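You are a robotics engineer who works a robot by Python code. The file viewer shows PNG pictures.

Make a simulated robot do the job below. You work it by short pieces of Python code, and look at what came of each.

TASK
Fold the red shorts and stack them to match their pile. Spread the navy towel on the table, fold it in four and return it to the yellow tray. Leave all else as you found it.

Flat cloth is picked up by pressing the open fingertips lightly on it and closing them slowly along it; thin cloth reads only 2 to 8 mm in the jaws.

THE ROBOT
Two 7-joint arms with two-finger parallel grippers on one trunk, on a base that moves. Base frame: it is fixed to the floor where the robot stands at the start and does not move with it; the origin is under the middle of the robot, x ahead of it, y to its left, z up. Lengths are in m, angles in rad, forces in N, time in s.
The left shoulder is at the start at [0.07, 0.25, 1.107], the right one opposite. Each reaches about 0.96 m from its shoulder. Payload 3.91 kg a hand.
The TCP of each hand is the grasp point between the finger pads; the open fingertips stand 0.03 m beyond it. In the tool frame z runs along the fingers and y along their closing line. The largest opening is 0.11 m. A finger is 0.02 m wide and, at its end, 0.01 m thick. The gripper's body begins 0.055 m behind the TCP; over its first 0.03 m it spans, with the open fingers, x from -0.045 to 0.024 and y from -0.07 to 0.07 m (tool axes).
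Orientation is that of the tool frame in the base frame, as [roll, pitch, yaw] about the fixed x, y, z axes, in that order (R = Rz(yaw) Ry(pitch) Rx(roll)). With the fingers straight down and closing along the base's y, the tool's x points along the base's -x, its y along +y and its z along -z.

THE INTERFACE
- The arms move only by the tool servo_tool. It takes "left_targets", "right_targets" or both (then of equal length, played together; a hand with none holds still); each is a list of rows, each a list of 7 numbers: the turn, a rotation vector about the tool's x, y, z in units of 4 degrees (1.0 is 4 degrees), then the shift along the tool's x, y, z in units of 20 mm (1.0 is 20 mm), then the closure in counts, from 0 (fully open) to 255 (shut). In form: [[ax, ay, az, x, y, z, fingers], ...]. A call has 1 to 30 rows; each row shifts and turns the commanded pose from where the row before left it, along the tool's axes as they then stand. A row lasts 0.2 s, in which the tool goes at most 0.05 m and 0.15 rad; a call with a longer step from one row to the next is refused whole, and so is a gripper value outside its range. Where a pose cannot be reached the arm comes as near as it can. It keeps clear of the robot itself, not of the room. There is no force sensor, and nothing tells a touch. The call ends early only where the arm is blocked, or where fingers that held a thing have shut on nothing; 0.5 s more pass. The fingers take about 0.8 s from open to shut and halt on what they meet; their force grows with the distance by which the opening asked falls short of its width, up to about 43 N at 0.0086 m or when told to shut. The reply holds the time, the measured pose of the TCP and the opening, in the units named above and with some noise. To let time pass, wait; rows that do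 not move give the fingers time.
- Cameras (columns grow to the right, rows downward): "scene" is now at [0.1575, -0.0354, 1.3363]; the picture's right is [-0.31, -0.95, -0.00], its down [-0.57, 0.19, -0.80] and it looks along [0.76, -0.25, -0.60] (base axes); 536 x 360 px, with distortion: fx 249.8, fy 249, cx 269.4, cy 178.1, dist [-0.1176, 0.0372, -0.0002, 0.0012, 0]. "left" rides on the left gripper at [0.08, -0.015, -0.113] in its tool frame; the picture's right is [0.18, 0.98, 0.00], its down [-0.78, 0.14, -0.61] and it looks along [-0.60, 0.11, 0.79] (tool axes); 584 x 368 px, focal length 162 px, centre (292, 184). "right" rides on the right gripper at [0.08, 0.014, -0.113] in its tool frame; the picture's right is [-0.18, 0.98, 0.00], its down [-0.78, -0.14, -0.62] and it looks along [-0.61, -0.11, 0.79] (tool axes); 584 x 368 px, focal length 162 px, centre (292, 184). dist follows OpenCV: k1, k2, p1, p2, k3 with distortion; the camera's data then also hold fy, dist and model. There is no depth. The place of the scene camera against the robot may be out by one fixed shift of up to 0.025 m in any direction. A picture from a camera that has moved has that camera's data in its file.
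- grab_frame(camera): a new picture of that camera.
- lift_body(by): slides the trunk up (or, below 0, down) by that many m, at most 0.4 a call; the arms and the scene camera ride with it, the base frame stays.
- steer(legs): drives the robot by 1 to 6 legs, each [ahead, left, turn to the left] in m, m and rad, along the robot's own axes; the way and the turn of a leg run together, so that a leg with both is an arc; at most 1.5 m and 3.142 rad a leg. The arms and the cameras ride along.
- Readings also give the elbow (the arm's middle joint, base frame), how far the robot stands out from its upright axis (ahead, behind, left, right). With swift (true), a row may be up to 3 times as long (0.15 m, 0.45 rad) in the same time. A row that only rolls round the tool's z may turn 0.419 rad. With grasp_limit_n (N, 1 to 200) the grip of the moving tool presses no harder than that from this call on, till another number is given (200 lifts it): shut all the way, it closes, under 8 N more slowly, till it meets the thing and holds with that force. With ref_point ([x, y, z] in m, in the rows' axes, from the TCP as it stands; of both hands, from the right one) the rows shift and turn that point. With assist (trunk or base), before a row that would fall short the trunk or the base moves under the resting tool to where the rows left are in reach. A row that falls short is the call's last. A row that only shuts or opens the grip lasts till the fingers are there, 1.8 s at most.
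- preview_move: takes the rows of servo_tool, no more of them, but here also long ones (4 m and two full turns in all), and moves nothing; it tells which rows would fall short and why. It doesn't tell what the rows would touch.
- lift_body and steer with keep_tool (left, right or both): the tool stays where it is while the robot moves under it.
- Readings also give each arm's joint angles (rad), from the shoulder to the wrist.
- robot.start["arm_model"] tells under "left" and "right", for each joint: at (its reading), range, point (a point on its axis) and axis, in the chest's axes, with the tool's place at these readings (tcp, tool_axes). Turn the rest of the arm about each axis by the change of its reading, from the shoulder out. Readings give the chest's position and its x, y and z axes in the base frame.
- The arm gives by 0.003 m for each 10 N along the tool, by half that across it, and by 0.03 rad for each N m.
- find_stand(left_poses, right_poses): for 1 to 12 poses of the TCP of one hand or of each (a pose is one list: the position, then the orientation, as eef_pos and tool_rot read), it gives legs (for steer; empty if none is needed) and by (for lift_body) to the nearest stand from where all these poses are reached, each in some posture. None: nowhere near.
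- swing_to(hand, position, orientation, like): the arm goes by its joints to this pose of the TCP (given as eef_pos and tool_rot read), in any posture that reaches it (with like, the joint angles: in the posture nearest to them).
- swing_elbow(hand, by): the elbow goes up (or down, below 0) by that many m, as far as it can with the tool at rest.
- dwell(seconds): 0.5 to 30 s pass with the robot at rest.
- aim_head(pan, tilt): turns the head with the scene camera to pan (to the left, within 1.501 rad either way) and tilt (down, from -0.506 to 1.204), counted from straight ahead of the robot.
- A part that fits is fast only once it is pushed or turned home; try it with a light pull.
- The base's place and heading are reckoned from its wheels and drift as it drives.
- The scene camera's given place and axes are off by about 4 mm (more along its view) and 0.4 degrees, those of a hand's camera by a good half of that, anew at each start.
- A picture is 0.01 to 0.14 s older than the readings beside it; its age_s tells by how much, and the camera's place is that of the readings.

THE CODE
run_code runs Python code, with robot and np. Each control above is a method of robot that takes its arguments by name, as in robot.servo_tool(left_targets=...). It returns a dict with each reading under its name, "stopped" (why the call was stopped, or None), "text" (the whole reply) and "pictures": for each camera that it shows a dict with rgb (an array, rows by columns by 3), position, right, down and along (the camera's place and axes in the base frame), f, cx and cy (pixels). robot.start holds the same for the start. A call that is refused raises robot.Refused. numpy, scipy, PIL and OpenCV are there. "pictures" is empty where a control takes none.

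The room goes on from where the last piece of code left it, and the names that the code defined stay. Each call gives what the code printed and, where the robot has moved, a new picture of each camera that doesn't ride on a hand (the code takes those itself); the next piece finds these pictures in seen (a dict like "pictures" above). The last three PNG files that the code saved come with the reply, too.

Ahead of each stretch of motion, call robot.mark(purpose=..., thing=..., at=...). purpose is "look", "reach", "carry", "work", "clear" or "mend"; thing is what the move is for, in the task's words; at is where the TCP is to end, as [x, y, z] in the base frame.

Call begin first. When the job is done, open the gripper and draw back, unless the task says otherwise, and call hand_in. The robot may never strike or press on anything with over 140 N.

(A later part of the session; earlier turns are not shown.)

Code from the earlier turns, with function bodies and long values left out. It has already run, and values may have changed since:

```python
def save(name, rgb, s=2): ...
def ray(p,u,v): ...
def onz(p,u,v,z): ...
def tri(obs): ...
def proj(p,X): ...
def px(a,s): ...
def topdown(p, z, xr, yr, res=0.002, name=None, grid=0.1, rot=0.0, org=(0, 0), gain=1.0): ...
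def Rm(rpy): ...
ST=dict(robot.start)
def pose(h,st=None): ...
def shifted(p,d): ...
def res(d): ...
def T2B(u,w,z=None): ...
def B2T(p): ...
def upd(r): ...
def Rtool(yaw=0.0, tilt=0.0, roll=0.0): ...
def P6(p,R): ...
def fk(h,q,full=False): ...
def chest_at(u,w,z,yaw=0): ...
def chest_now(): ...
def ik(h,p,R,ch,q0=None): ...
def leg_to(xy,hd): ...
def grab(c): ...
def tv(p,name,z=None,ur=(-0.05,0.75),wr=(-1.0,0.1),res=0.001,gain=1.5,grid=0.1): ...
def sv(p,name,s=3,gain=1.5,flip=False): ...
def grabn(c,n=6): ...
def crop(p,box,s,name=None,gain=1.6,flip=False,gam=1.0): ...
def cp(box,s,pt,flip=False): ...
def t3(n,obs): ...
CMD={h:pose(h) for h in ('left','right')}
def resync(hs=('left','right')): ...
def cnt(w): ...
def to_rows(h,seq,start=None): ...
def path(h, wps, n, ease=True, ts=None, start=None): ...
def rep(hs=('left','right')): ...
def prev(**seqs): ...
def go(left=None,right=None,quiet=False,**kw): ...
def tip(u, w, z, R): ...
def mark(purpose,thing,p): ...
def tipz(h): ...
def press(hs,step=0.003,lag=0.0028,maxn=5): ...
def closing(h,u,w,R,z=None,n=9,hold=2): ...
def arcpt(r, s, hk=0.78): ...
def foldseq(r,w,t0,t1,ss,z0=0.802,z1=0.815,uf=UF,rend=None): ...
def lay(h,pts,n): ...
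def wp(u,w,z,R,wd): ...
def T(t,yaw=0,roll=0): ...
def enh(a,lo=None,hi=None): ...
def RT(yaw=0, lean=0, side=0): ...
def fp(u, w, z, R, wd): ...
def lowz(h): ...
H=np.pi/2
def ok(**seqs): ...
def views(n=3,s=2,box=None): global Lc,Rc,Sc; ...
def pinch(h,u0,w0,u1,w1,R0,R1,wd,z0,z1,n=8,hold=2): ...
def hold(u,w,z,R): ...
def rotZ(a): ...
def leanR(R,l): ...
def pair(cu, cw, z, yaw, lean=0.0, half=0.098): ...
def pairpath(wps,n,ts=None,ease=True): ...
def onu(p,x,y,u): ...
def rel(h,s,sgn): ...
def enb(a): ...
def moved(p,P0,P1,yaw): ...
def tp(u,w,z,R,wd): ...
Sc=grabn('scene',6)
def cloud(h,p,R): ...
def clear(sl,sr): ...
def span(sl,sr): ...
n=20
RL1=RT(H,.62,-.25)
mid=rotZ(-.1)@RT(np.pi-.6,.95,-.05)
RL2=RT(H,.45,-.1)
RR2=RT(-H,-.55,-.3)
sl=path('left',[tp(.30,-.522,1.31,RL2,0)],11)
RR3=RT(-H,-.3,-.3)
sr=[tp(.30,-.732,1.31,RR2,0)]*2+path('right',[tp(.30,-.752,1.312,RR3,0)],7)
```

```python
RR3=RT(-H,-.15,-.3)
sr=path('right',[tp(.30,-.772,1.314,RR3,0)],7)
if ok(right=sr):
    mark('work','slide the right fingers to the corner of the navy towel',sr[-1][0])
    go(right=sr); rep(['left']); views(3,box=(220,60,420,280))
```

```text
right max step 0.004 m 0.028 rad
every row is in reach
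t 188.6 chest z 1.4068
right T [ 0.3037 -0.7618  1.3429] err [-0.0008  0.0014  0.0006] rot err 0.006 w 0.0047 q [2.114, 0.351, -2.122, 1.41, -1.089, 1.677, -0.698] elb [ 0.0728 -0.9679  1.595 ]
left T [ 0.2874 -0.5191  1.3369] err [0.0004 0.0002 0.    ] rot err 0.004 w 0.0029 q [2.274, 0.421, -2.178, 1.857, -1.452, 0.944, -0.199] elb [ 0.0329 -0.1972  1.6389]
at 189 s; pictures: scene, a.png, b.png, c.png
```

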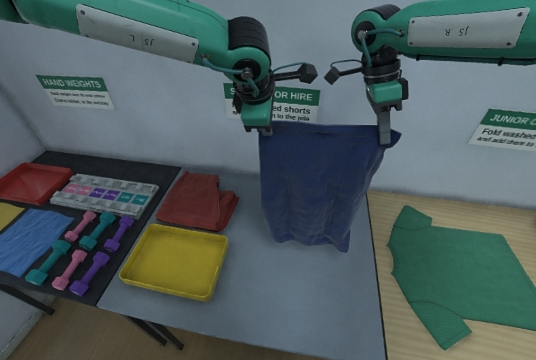

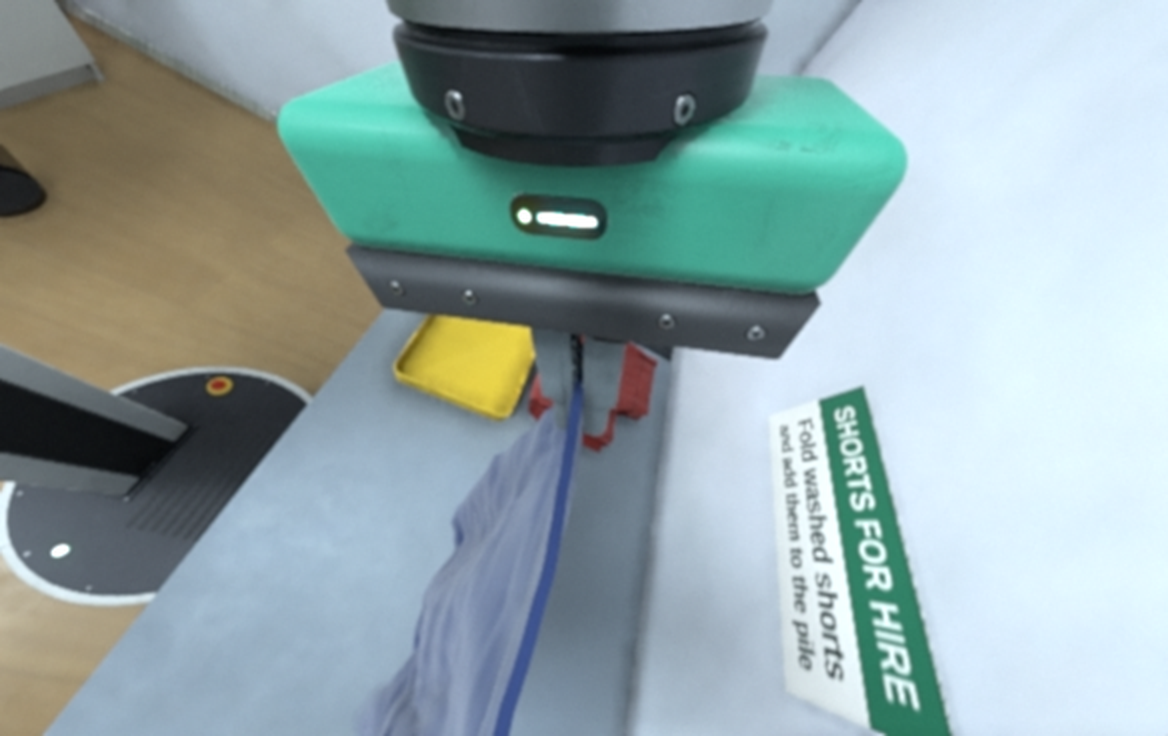

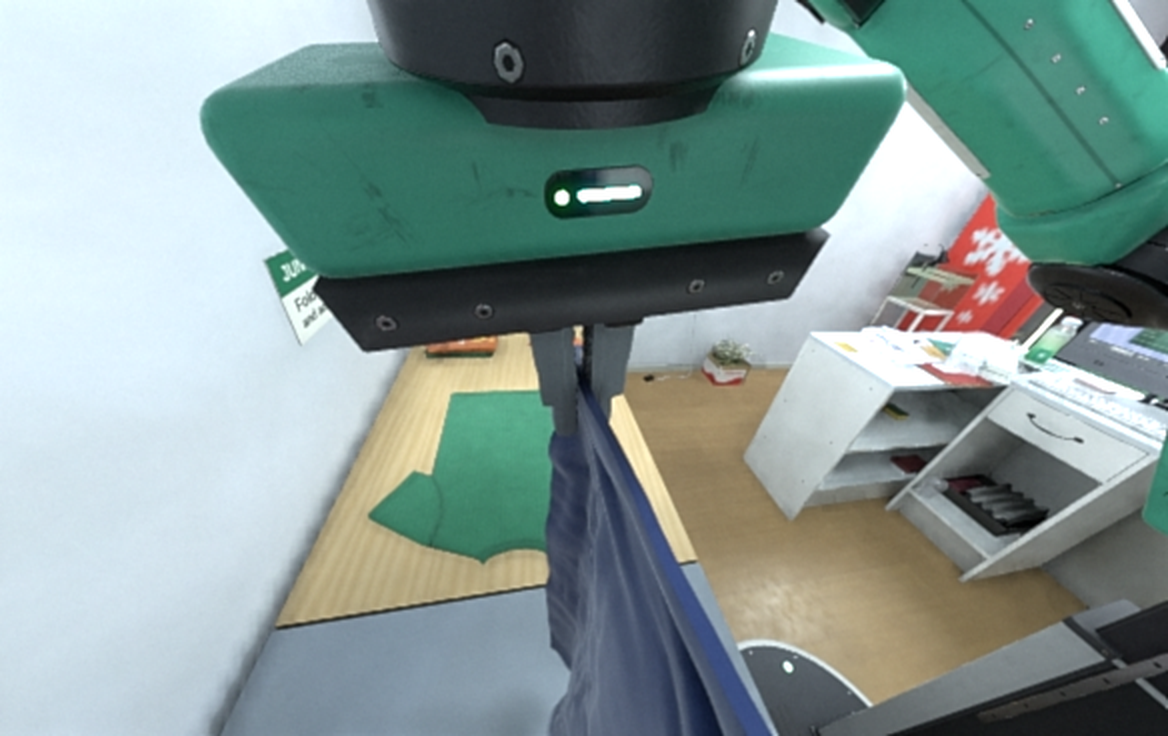

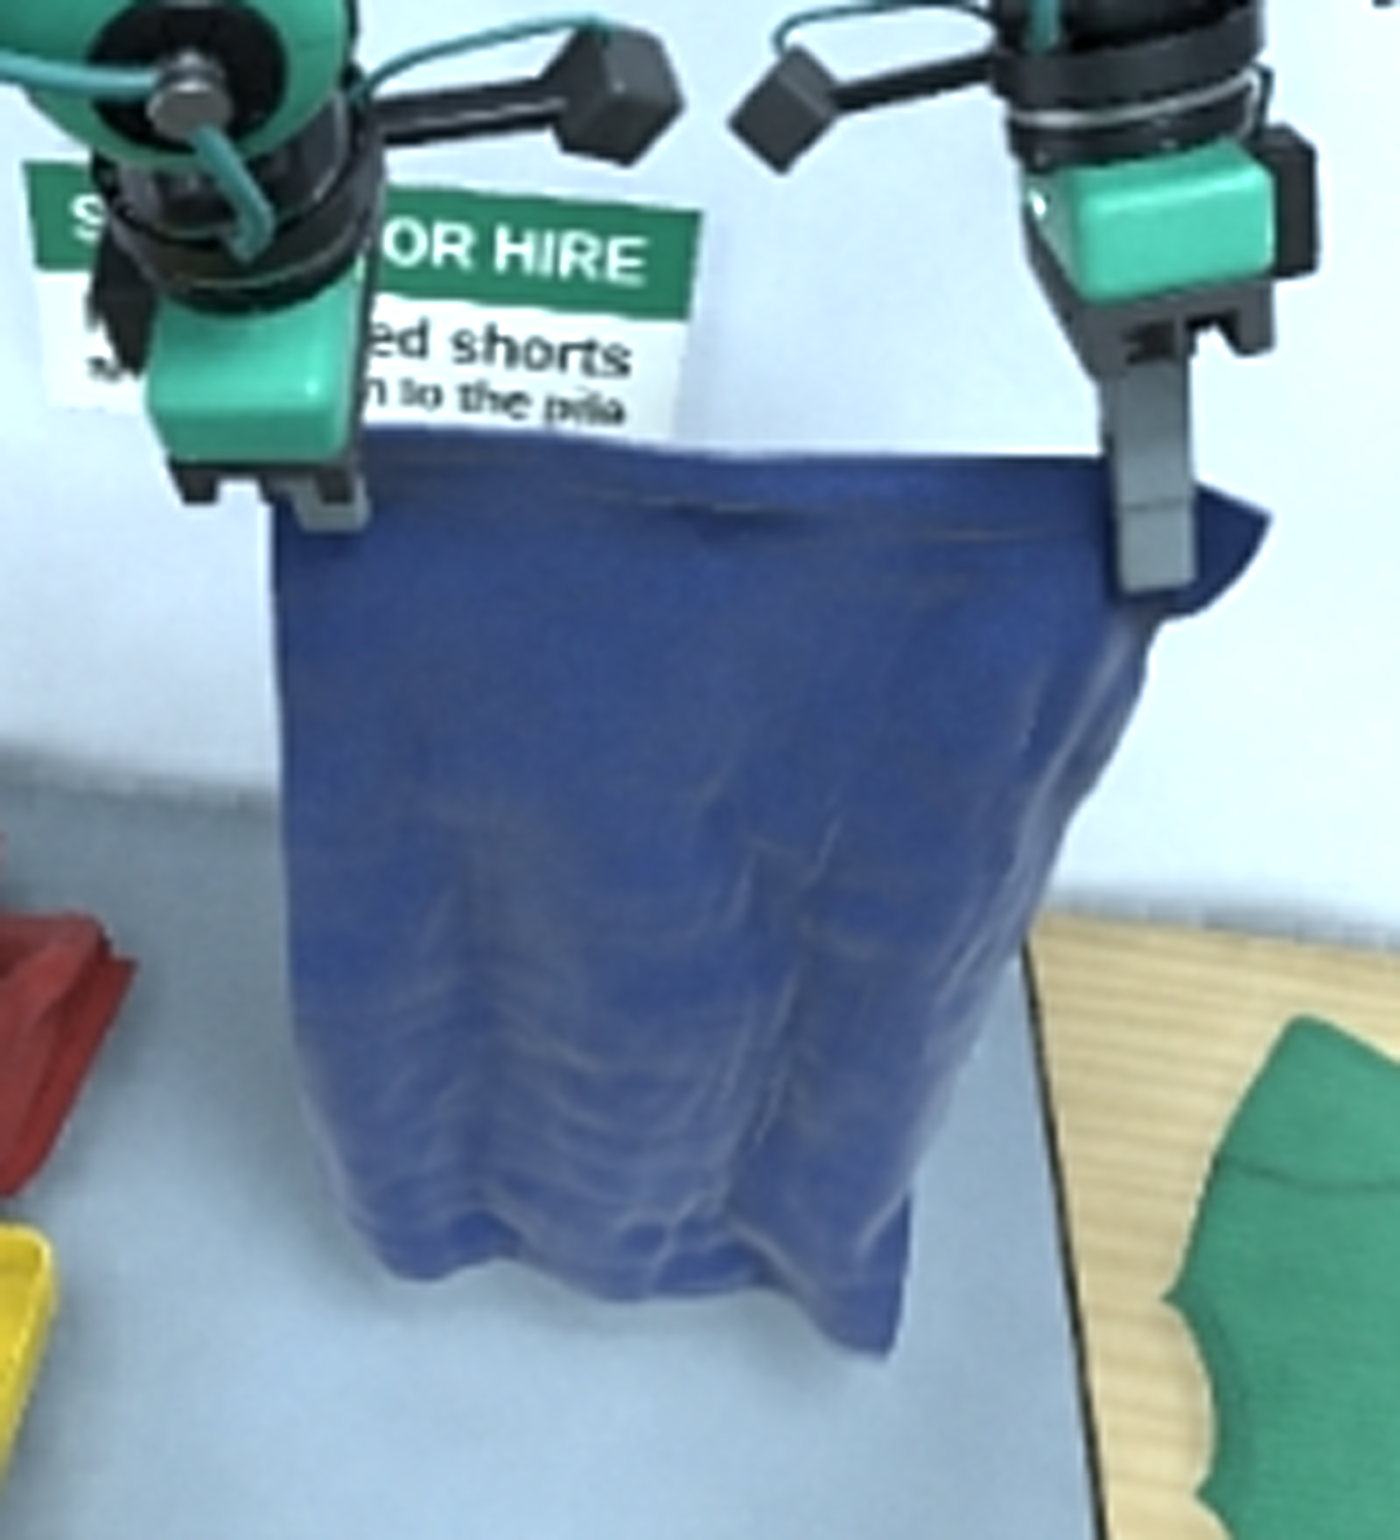

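```python
bx=(220,60,420,280)
for nme,pt in [('A',(1270,516)),('left top',(272,500)),('C',(385,1255)),('mid bottom',(640,1298)),('D',(888,1355)),('top mid',(750,457))]:
    print(nme,onu(Sc,*cp(bx,7,pt),0.30),onu(Sc,*cp(bx,7,pt),0.28))
for ub,zc in ((-.33,1.406),(-.33,1.25),(-.33,1.15),(-.29,1.25),(-.29,1.15)):
    ch=chest_at(ub,-.595,zc,0)
    for u,z,l in ((.53,1.23,.5),(.3,1.0,.55),(.11,.81,.7)):
        R1=RT(H,l,-.15);R2=RT(-H,l,.0)
        a=ik('left',hold(u,-.51,z,R1)[0],R1,ch); b=ik('right',hold(u,-.77,z,R2)[0],R2,ch)
        print(ub,zc,u,a[0].round(2),round(a[1],4),b[0].round(2),round(b[1],4))
```

```text
A [ 0.3    -0.8005  1.3351] [ 0.28   -0.7916  1.347 ]
left top [ 0.3    -0.5028  1.3094] [ 0.28   -0.5068  1.3225]
C [ 0.3    -0.5443  0.8926] [ 0.28   -0.5465  0.9238]
mid bottom [ 0.3    -0.6667  0.8822] [ 0.28   -0.6636  0.9138]
D [ 0.3    -0.7896  0.8567] [ 0.28   -0.7812  0.8894]
top mid [ 0.3    -0.6468  1.3385] [ 0.28   -0.6446  1.3503]
-0.33 1.406 0.53 [ 1.82  0.2  -2.08  0.95 -1.33  0.88 -0.79] 0.0 [ 1.85  0.31 -2.13  1.01 -1.41  0.93 -0.86] 0.0
-0.33 1.406 0.3 [ 1.6   0.43 -2.21  1.78 -2.4   0.83  0.31] 0.0 [ 1.5   0.64 -2.07  1.83 -2.42  0.98  0.02] 0.0
-0.33 1.406 0.11 [ 1.29  0.11 -2.54  1.81 -2.83  1.2   1.  ] 0.0217 [ 1.29  0.29 -2.54  1.86 -2.83  1.22  0.81] 0.0253
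-0.33 1.25 0.53 [ 1.97  0.16 -1.98  0.81 -1.22  1.13 -0.93] 0.0001 [ 2.01  0.27 -2.06  0.87 -1.27  1.16 -1.02] 0.0
-0.33 1.25 0.3 [ 1.97  0.45 -2.23  1.92 -2.03  0.83  0.18] 0.0 [ 1.83  0.7  -2.06  1.97 -2.09  1.07 -0.1 ] 0.0
-0.33 1.25 0.11 [ 1.61  0.18 -2.54  2.21 -2.83  1.3   1.08] 0.0053 [ 1.59  0.42 -2.54  2.26 -2.83  1.33  0.81] 0.0115
-0.33 1.15 0.53 [ 2.03  0.05 -1.91  0.52 -1.17  1.31 -1.08] 0.0001 [ 2.08  0.17 -2.03  0.62 -1.18  1.32 -1.17] 0.0
-0.33 1.15 0.3 [ 2.19  0.45 -2.23  1.93 -1.74  0.83  0.01] 0.0 [ 2.04  0.7  -2.04  1.98 -1.85  1.12 -0.22] 0.0
-0.33 1.15 0.11 [ 1.61  0.45 -2.24  2.4  -2.73  1.41  0.75] 0.0 [ 1.49  0.77 -2.15  2.46 -2.81  1.46  0.39] 0.0
-0.29 1.25 0.53 [ 2.05  0.26 -2.01  1.05 -1.25  1.08 -0.79] 0.0 [ 2.07  0.37 -2.06  1.11 -1.33  1.14 -0.88] 0.0
-0.29 1.25 0.3 [ 1.97  0.48 -2.21  2.05 -2.1   0.9   0.27] 0.0 [ 1.82  0.74 -2.04  2.1  -2.14  1.13 -0.03] 0.0
-0.29 1.25 0.11 [ 1.56  0.14 -2.54  2.28 -2.83  1.42  1.13] 0.0075 [ 1.54  0.39 -2.54  2.34 -2.83  1.45  0.86] 0.0162
-0.29 1.15 0.53 [ 2.12  0.19 -1.94  0.85 -1.18  1.26 -0.91] 0.0 [ 2.16  0.29 -2.02  0.91 -1.23  1.3  -1.02] 0.0
-0.29 1.15 0.3 [ 2.22  0.48 -2.22  2.05 -1.8   0.88  0.12] 0.0 [ 2.05  0.75 -2.02  2.1  -1.88  1.17 -0.14] 0.0
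-0.29 1.15 0.11 [ 1.58  0.4  -2.26  2.48 -2.77  1.53  0.83] 0.0 [ 1.53  0.66 -2.28  2.48 -2.83  1.51  0.54] 0.0226
at 189 s; pictures: none, as the robot has not moved
```

```python
rep()
views(3,2,None) if False else None
```

```text
left T [ 0.2874 -0.5191  1.3369] err [0.0004 0.0002 0.    ] rot err 0.004 w 0.0029 q [2.274, 0.421, -2.178, 1.857, -1.452, 0.944, -0.199] elb [ 0.0329 -0.1972  1.6389]
right T [ 0.3037 -0.7618  1.3429] err [-0.0008  0.0014  0.0006] rot err 0.006 w 0.0047 q [2.114, 0.351, -2.122, 1.41, -1.089, 1.677, -0.698] elb [ 0.0728 -0.9679  1.595 ]
at 189 s; pictures: none, as the robot has not moved
```

```python
views(3,2,None)
print(ST['robot x, y, heading'], ST['chest position'])
```

```text
[0.3663, -0.679, 0.275] [0.3722, -0.6771, 1.4068]
at 191 s; pictures: a.png, b.png, c.png
```

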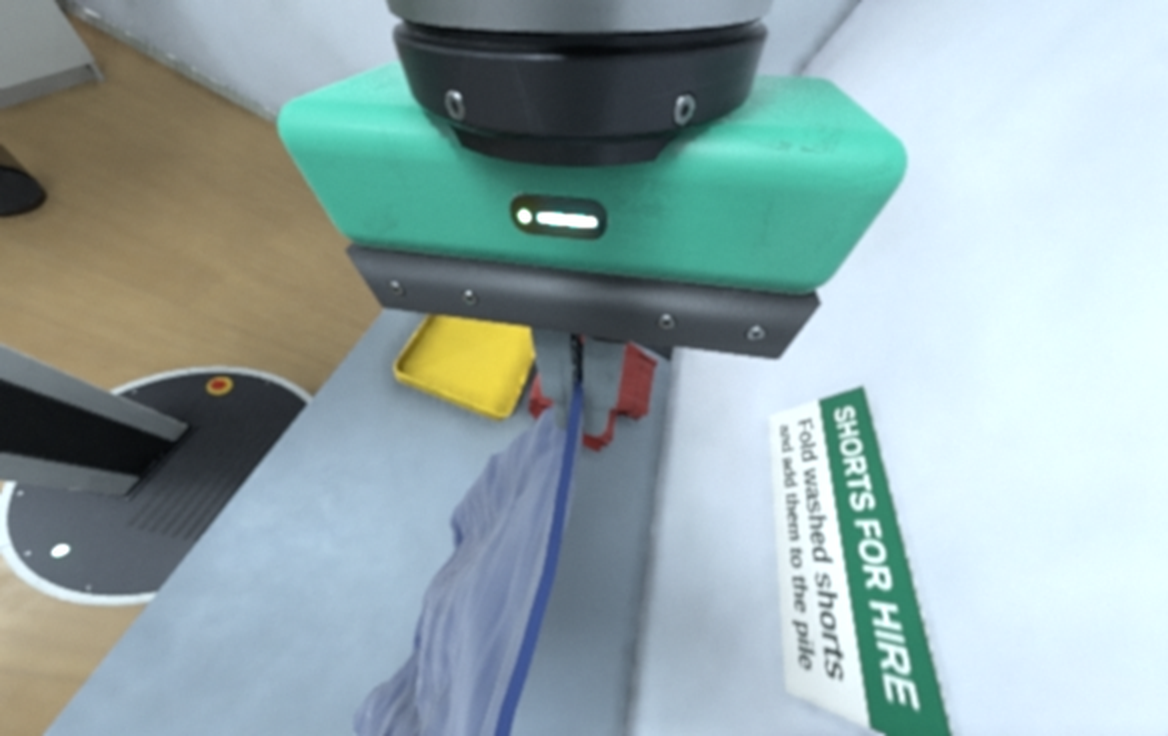

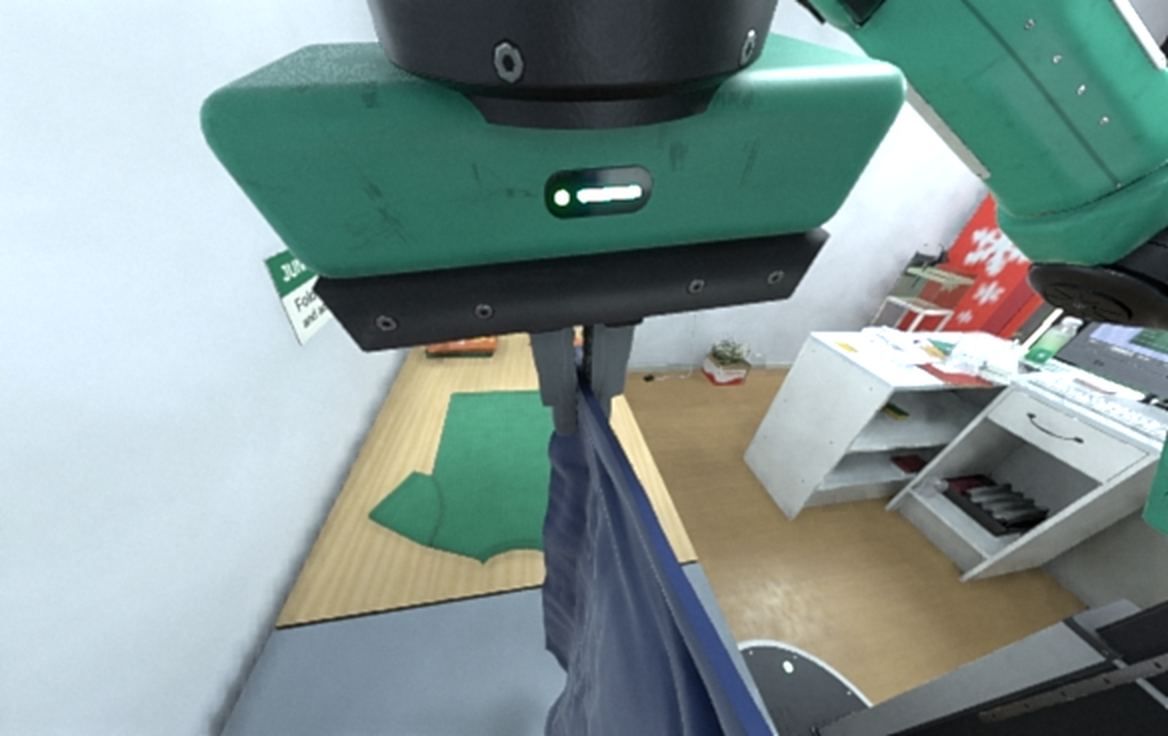

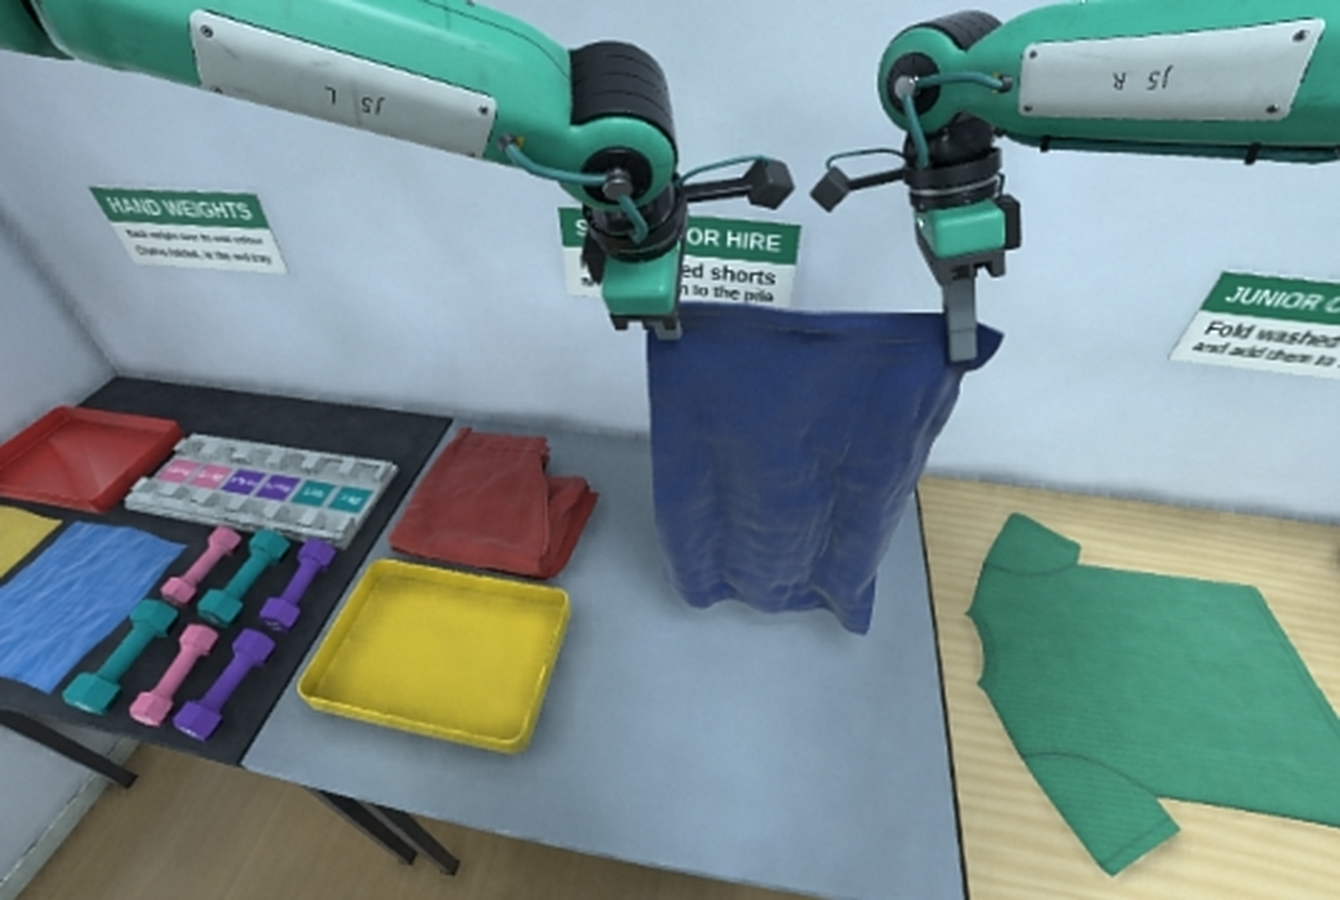

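```python
def lay(u,z,ll,lr,dw=0,sl=-.15,sr=-.2):
    return tp(u,-.522+dw,z,RT(H,ll,sl),0), tp(u,-.783+dw,z+.002,RT(-H,lr,sr),0)
WP=[lay(.46,1.295,.48,.15,-.004),lay(.56,1.25,.5,.35,-.008)]
WP2=[lay(.50,1.19,.5,.38,-.004),lay(.30,.99,.6,.5,.005),lay(.15,.85,.68,.6,.01),lay(.115,.814,.7,.62,.01)]
sL=path('left',[w[0] for w in WP],12); sR=path('right',[w[1] for w in WP],12)
print(clear(sL,sR),span(sL,sR))
sL2=path('left',[w[0] for w in WP2],24,start=sL[-1]); sR2=path('right',[w[1] for w in WP2],24,start=sR[-1])
print(clear(sL2,sR2),span(sL2,sR2))
for cz in (1.15,1.18,1.21):
    ch=chest_at(-.323,-.595,cz)
    for h,s in (('left',sL+sL2),('right',sR+sR2)):
        q=None; out=[]
        for p,R,g in [(*CMD[h],0)]+s[::3]+[s[-1]]:
            q,e1,e2=ik(h,p,R,ch,q); out.append(round(e1+0.3*e2,3))
        print(cz,h,out,q.round(2))
print(max(B2T(x)[0] for s,h in ((sL+sL2,'left'),(sR+sR2,'right')) for a in s for x in cloud(h,*a[:2])))
print(min(B2T(x)[2] for s,h in ((sL2[-1:],'left'),(sR2[-1:],'right')) for a in s for x in cloud(h,*a[:2])))
```

```text
[0.037 0.034 0.032 0.031 0.033 0.037 0.042 0.046 0.045 0.043 0.041 0.04 ] [0.25  0.252 0.254 0.256 0.258 0.26  0.261 0.261 0.262 0.261 0.261 0.26 ]
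[0.04  0.04  0.04  0.04  0.04  0.04  0.04  0.041 0.041 0.041 0.041 0.041 0.041 0.041 0.042 0.042 0.042 0.043 0.043 0.043 0.043 0.043 0.044 0.044] [0.26  0.26  0.26  0.261 0.261 0.261 0.261 0.261 0.261 0.261 0.261 0.261 0.261 0.261 0.261 0.261 0.261 0.261 0.261 0.261 0.261 0.261 0.261 0.261]
1.15 left [np.float64(0.0), np.float64(0.0), np.float64(0.0), np.float64(0.0), np.float64(0.0), np.float64(0.002), np.float64(0.0), np.float64(0.0), np.float64(0.0), np.float64(0.0), np.float64(0.0), np.float64(0.0), np.float64(0.0), np.float64(0.0)] [ 1.66  0.39 -2.3   2.39 -2.73  1.39  0.83]
1.15 right [np.float64(0.0), np.float64(0.0), np.float64(0.0), np.float64(0.012), np.float64(0.035), np.float64(0.027), np.float64(0.0), np.float64(0.0), np.float64(0.0), np.float64(0.0), np.float64(0.0), np.float64(0.0), np.float64(0.0), np.float64(0.0)] [ 1.9   0.33 -2.54  2.42 -2.5   1.32  0.72]
1.18 left [np.float64(0.0), np.float64(0.0), np.float64(0.0), np.float64(0.0), np.float64(0.0), np.float64(0.0), np.float64(0.0), np.float64(0.0), np.float64(0.0), np.float64(0.0), np.float64(0.0), np.float64(0.0), np.float64(0.0), np.float64(0.0)] [ 1.58  0.39 -2.32  2.34 -2.8   1.39  0.82]
1.18 right [np.float64(0.0), np.float64(0.0), np.float64(0.0), np.float64(0.0), np.float64(0.021), np.float64(0.014), np.float64(0.0), np.float64(0.0), np.float64(0.0), np.float64(0.0), np.float64(0.0), np.float64(0.0), np.float64(0.0), np.float64(0.0)] [ 1.8   0.34 -2.54  2.37 -2.56  1.36  0.72]
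1.21 left [np.float64(0.0), np.float64(0.0), np.float64(0.0), np.float64(0.0), np.float64(0.0), np.float64(0.0), np.float64(0.0), np.float64(0.0), np.float64(0.0), np.float64(0.0), np.float64(0.0), np.float64(0.0), np.float64(0.0), np.float64(0.0)] [ 1.66  0.22 -2.51  2.29 -2.83  1.32  1.06]
1.21 right [np.float64(0.0), np.float64(0.0), np.float64(0.0), np.float64(0.0), np.float64(0.009), np.float64(0.003), np.float64(0.0), np.float64(0.0), np.float64(0.0), np.float64(0.0), np.float64(0.0), np.float64(0.0), np.float64(0.0), np.float64(0.0)] [ 1.67  0.39 -2.5   2.32 -2.63  1.4   0.66]
0.6033958072616102
0.8012603236592903
at 191 s; pictures: none, as the robot has not moved
```

```python
a,b=lay(.30,1.311,.45,-.15,0,-.13,-.26)
mark('work','navy towel',b[0])
go(left=path('left',[a],4),right=path('right',[b],4),quiet=True)
go(left=[a],right=[b],grasp_limit_n=200)
upd(robot.lift_body(by=-0.19,keep_tool='both')); 
rep(); resync()
print(ST['chest position'])
WP=[lay(.45,1.295,.5,.2,-.004),lay(.55,1.25,.55,.48,-.008)]
WP2=[lay(.49,1.19,.55,.5,-.004),lay(.30,.995,.6,.55,.005),lay(.155,.853,.66,.6,.01),lay(.115,.814,.66,.62,.01)]
sL=path('left',[w[0] for w in WP],12); sR=path('right',[w[1] for w in WP],12)
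print(ok(left=sL,right=sR),clear(sL,sR))
views(3,2,None)
```

```text
t 192.8 chest z 1.4068
left T [ 0.2866 -0.5204  1.3378] err [-0.0004 -0.0019  0.    ] rot err 0.003 w 0.0029 q [2.269, 0.438, -2.169, 1.864, -1.45, 0.925, -0.195] elb [ 0.0317 -0.1908  1.636 ]
right T [ 0.3032 -0.7733  1.3427] err [-0.0013  0.0021  0.001 ] rot err 0.012 w 0.0032 q [2.112, 0.401, -2.11, 1.431, -1.087, 1.651, -0.714] elb [ 0.0666 -0.9856  1.5912]
left T [ 0.2865 -0.5202  1.3381] err [-0.0004 -0.0017  0.0003] rot err 0.003 w 0.0029 q [2.438, 0.436, -1.988, 1.606, -1.134, 1.237, -0.482] elb [-0.0126 -0.1929  1.4941]
right T [ 0.3036 -0.7727  1.3431] err [-0.0009  0.0027  0.0014] rot err 0.007 w 0.0032 q [2.299, 0.305, -2.039, 1.126, -0.977, 1.974, -0.883] elb [ 0.0359 -0.9481  1.467 ]
[0.3711, -0.6773, 1.2164]
left max step 0.028 m 0.012 rad
right max step 0.026 m 0.069 rad
every row is in reach
True [0.043 0.04  0.038 0.037 0.037 0.04  0.045 0.044 0.042 0.041 0.041 0.042]
at 197 s; pictures: scene, a.png, b.png, c.png
```

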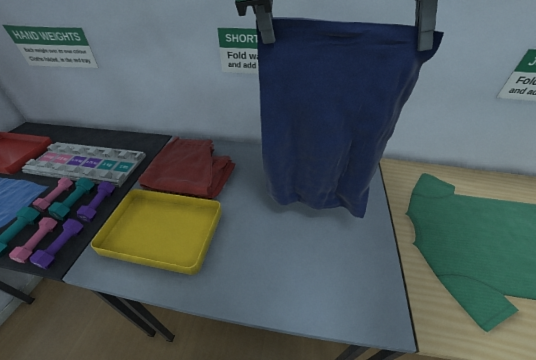

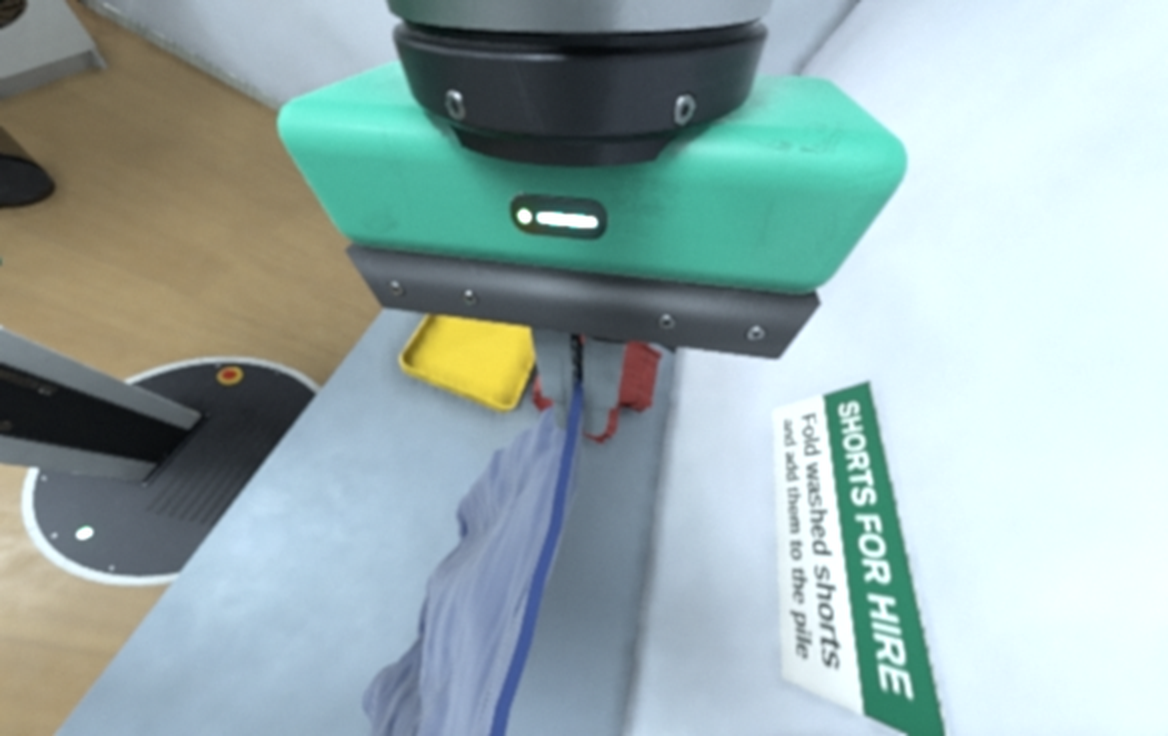

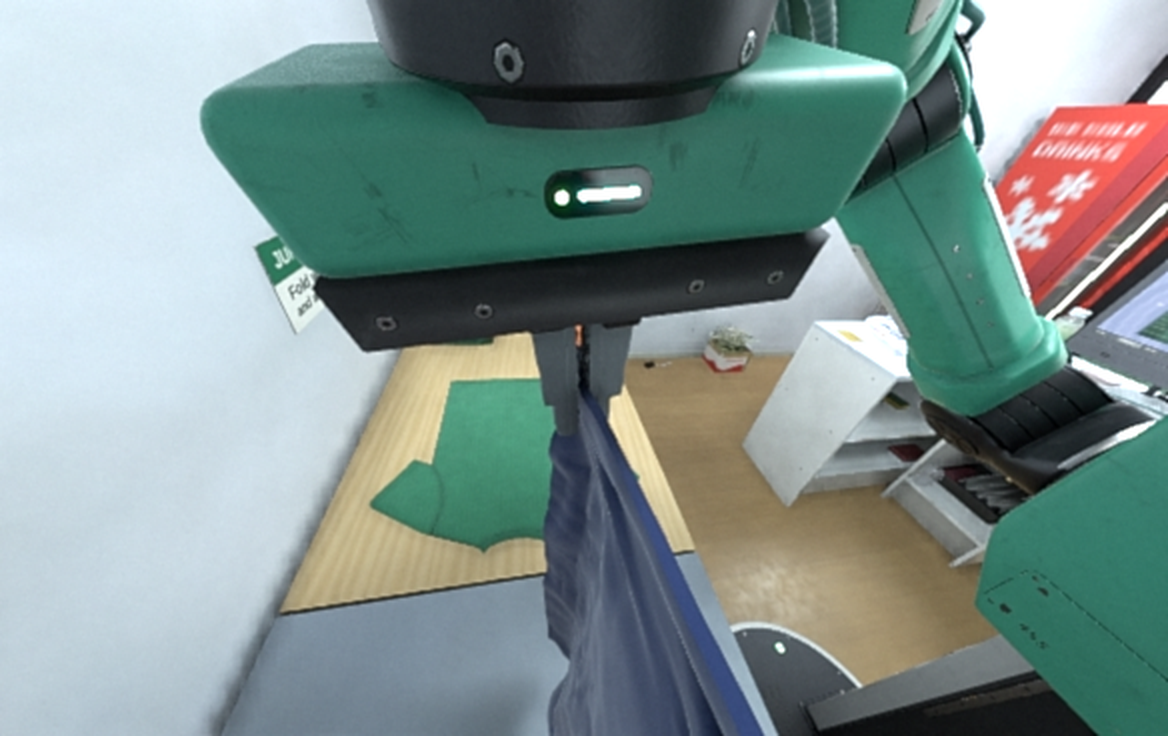

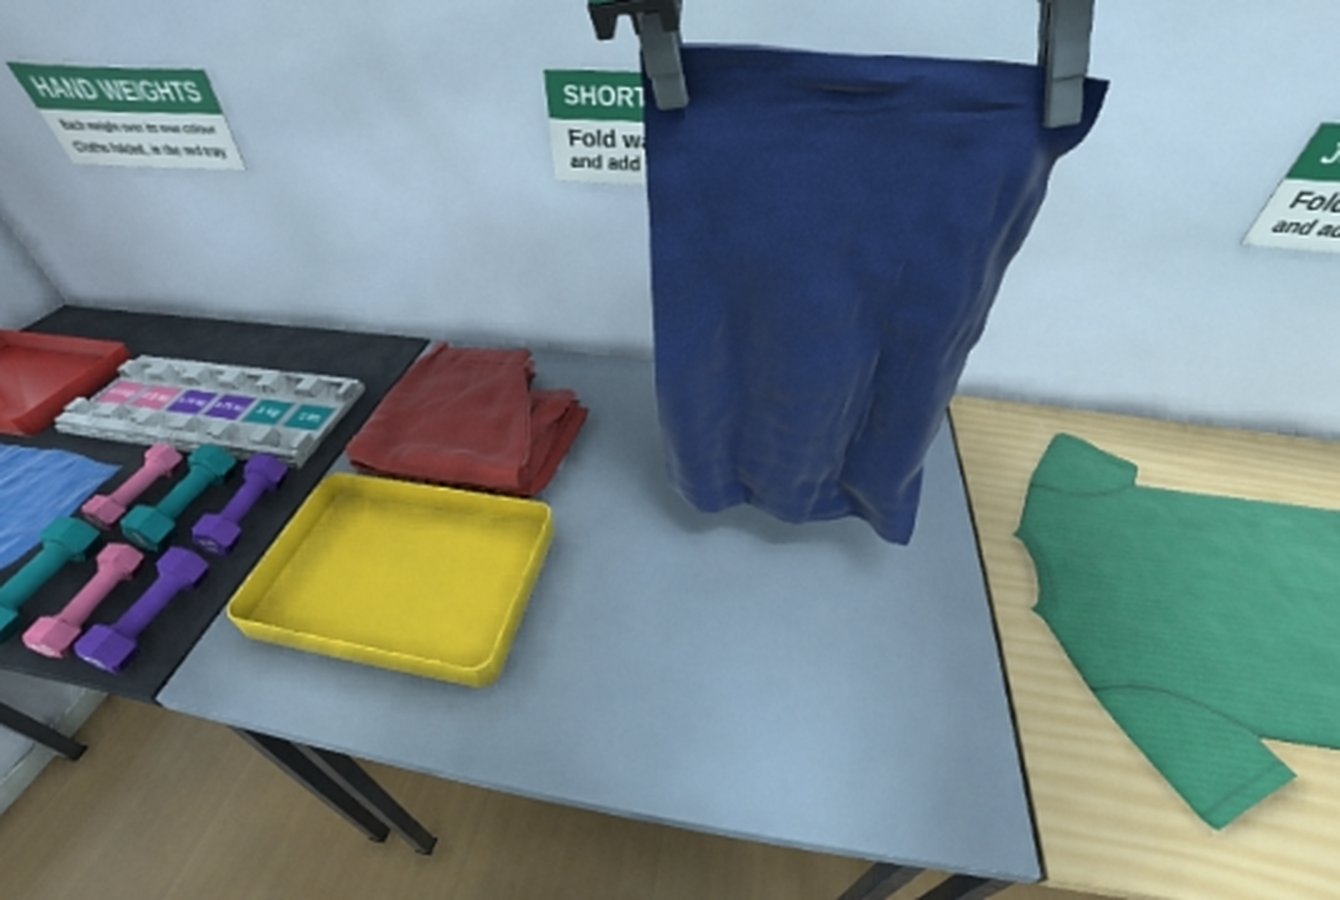

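```python
def lay(u,z,ll,lr,dw=0,sl=-.15,sr=-.21):
    return tp(u,-.524+dw,z,RT(H,ll,sl),0), tp(u,-.779+dw,z+.002,RT(-H,lr,sr),0)
WP=[lay(.45,1.298,.5,.15,-.004),lay(.55,1.255,.55,.48,-.008)]
sL=path('left',[w[0] for w in WP],13); sR=path('right',[w[1] for w in WP],13)
print(clear(sL,sR))
if ok(left=sL,right=sR):
    mark('carry','navy towel',sR[-1][0])
    go(left=sL,right=sR)
WP2=[lay(.49,1.195,.55,.5,-.004),lay(.30,1.0,.6,.55,.005),lay(.155,.855,.66,.6,.01),lay(.115,.814,.66,.62,.01)]
sL2=path('left',[w[0] for w in WP2],28); sR2=path('right',[w[1] for w in WP2],28)
print(ok(left=sL2,right=sR2),clear(sL2,sR2))
views(3,2,None)
```

```text
[0.043 0.04  0.037 0.035 0.033 0.032 0.034 0.037 0.038 0.034 0.033 0.034 0.035]
left max step 0.025 m 0.011 rad
right max step 0.024 m 0.074 rad
every row is in reach
t 200.0 chest z 1.2167
left T [ 0.5348 -0.5299  1.2801] err [ 0.0005 -0.0017 -0.0002] rot err 0.012 w 0.0029 q [2.014, 0.079, -1.96, 0.661, -1.196, 1.171, -0.979] elb [ 0.1061 -0.3321  1.3821]
right T [ 0.5366 -0.7811  1.2813] err [ 0.0004  0.0003 -0.0017] rot err 0.011 w 0.003 q [2.028, 0.126, -2.051, 0.611, -1.349, 1.36, -1.197] elb [ 0.1022 -0.8784  1.3849]
left max step 0.029 m 0.008 rad
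right max step 0.029 m 0.007 rad
every row is in reach
True [0.035 0.035 0.035 0.036 0.036 0.036 0.036 0.036 0.036 0.037 0.037 0.037 0.037 0.037 0.037 0.037 0.037 0.037 0.037 0.038 0.038 0.038 0.038 0.038
 0.038 0.039 0.039 0.039]
at 201 s; pictures: scene, a.png, b.png, c.png
```

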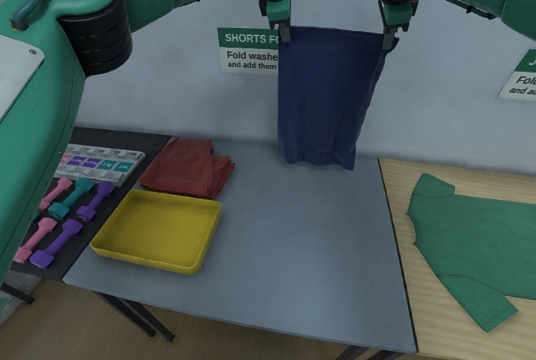

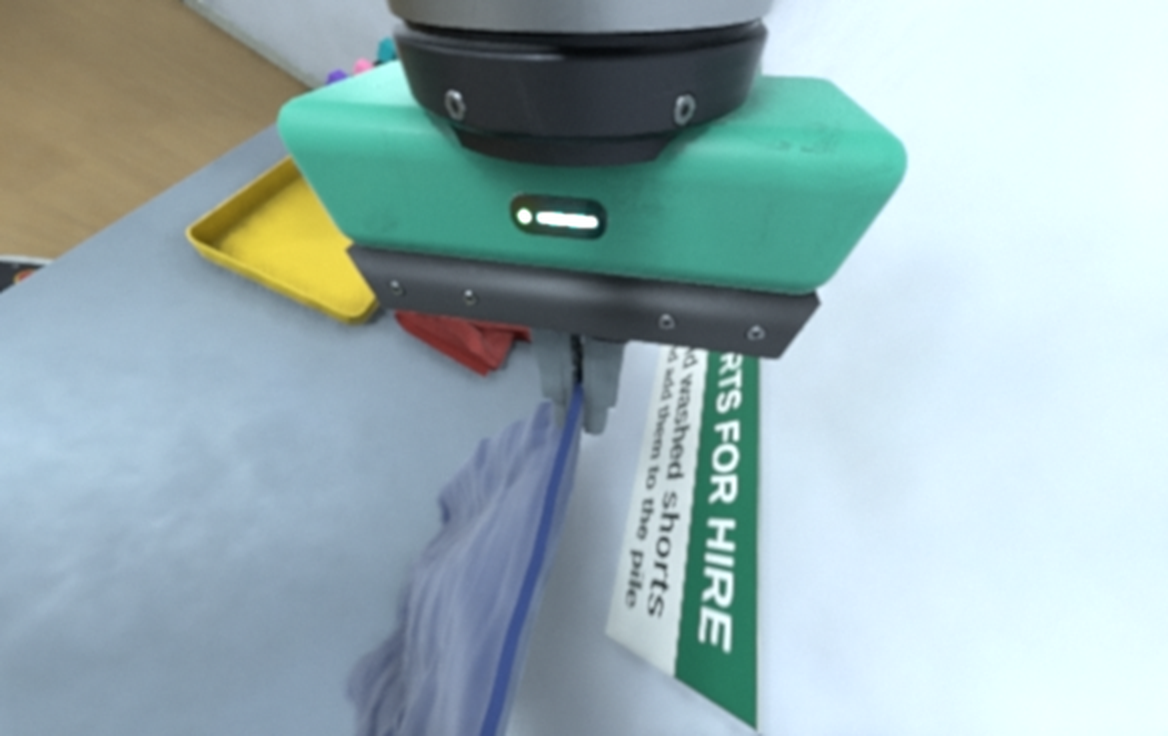

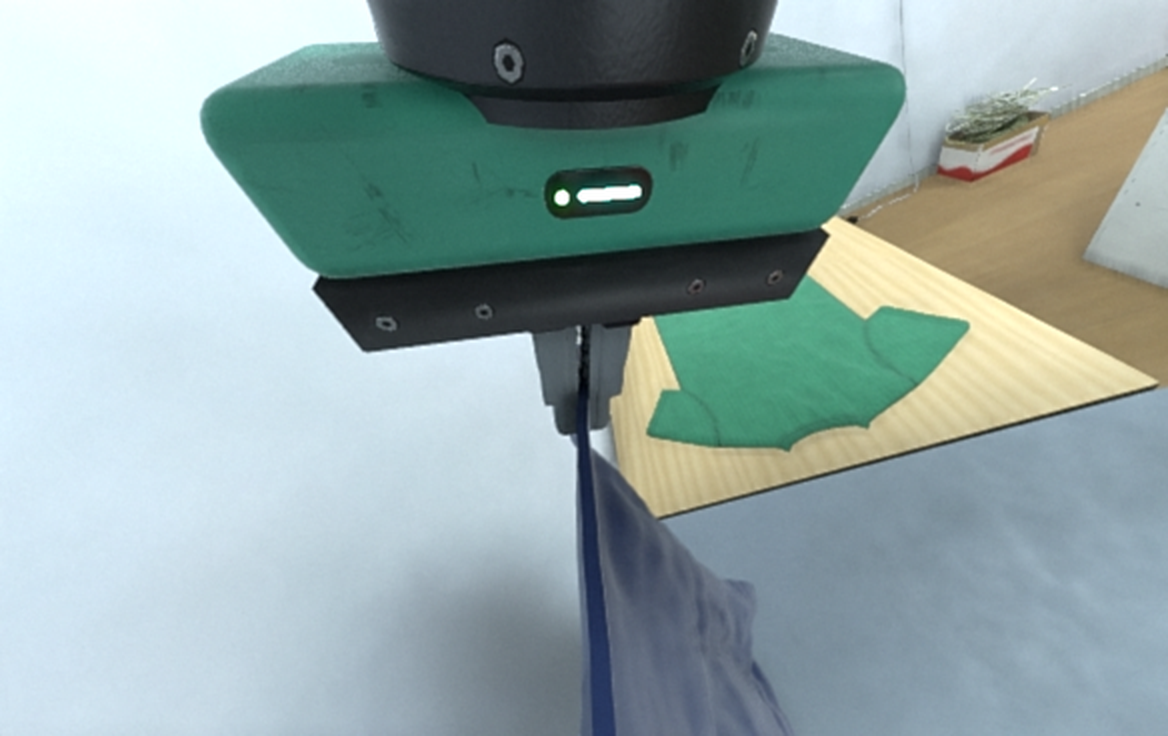

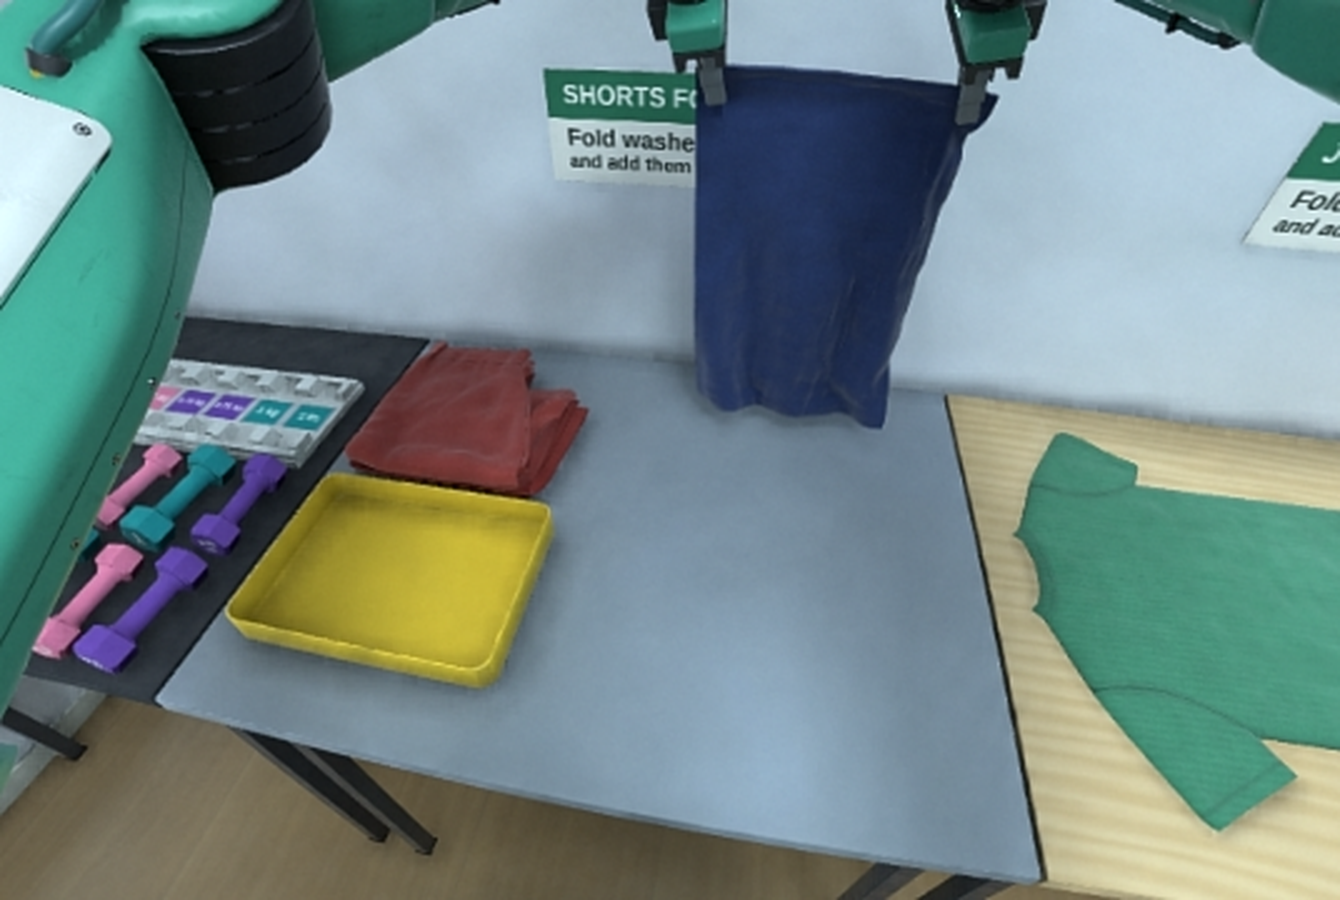

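```python
WP2=[lay(.485,1.20,.55,.5,-.004),lay(.29,1.005,.6,.55,.005),lay(.15,.862,.66,.6,.01),lay(.102,.816,.66,.62,.01)]
sL2=path('left',[w[0] for w in WP2],28); sR2=path('right',[w[1] for w in WP2],28)
if ok(left=sL2,right=sR2):
    mark('work','navy towel',sR2[-1][0])
    go(left=sL2,right=sR2)
views(3,2,None)
```

```text
left max step 0.030 m 0.009 rad
right max step 0.030 m 0.007 rad
every row is in reach
t 209.4 chest z 1.2169
left T [ 0.0846 -0.5097  0.8404] err [0.001  0.0007 0.001 ] rot err 0.008 w 0.0029 q [1.506, 0.396, -2.33, 2.311, -2.847, 1.375, 0.81] elb [ 0.1141 -0.2044  1.179 ]
right T [ 0.0829 -0.7654  0.8422] err [-0.0017 -0.0015  0.0003] rot err 0.005 w 0.003 q [1.522, 0.499, -2.351, 2.342, -2.686, 1.543, 0.527] elb [ 0.0973 -1.0246  1.186 ]
at 209 s; pictures: scene, a.png, b.png, c.png
```

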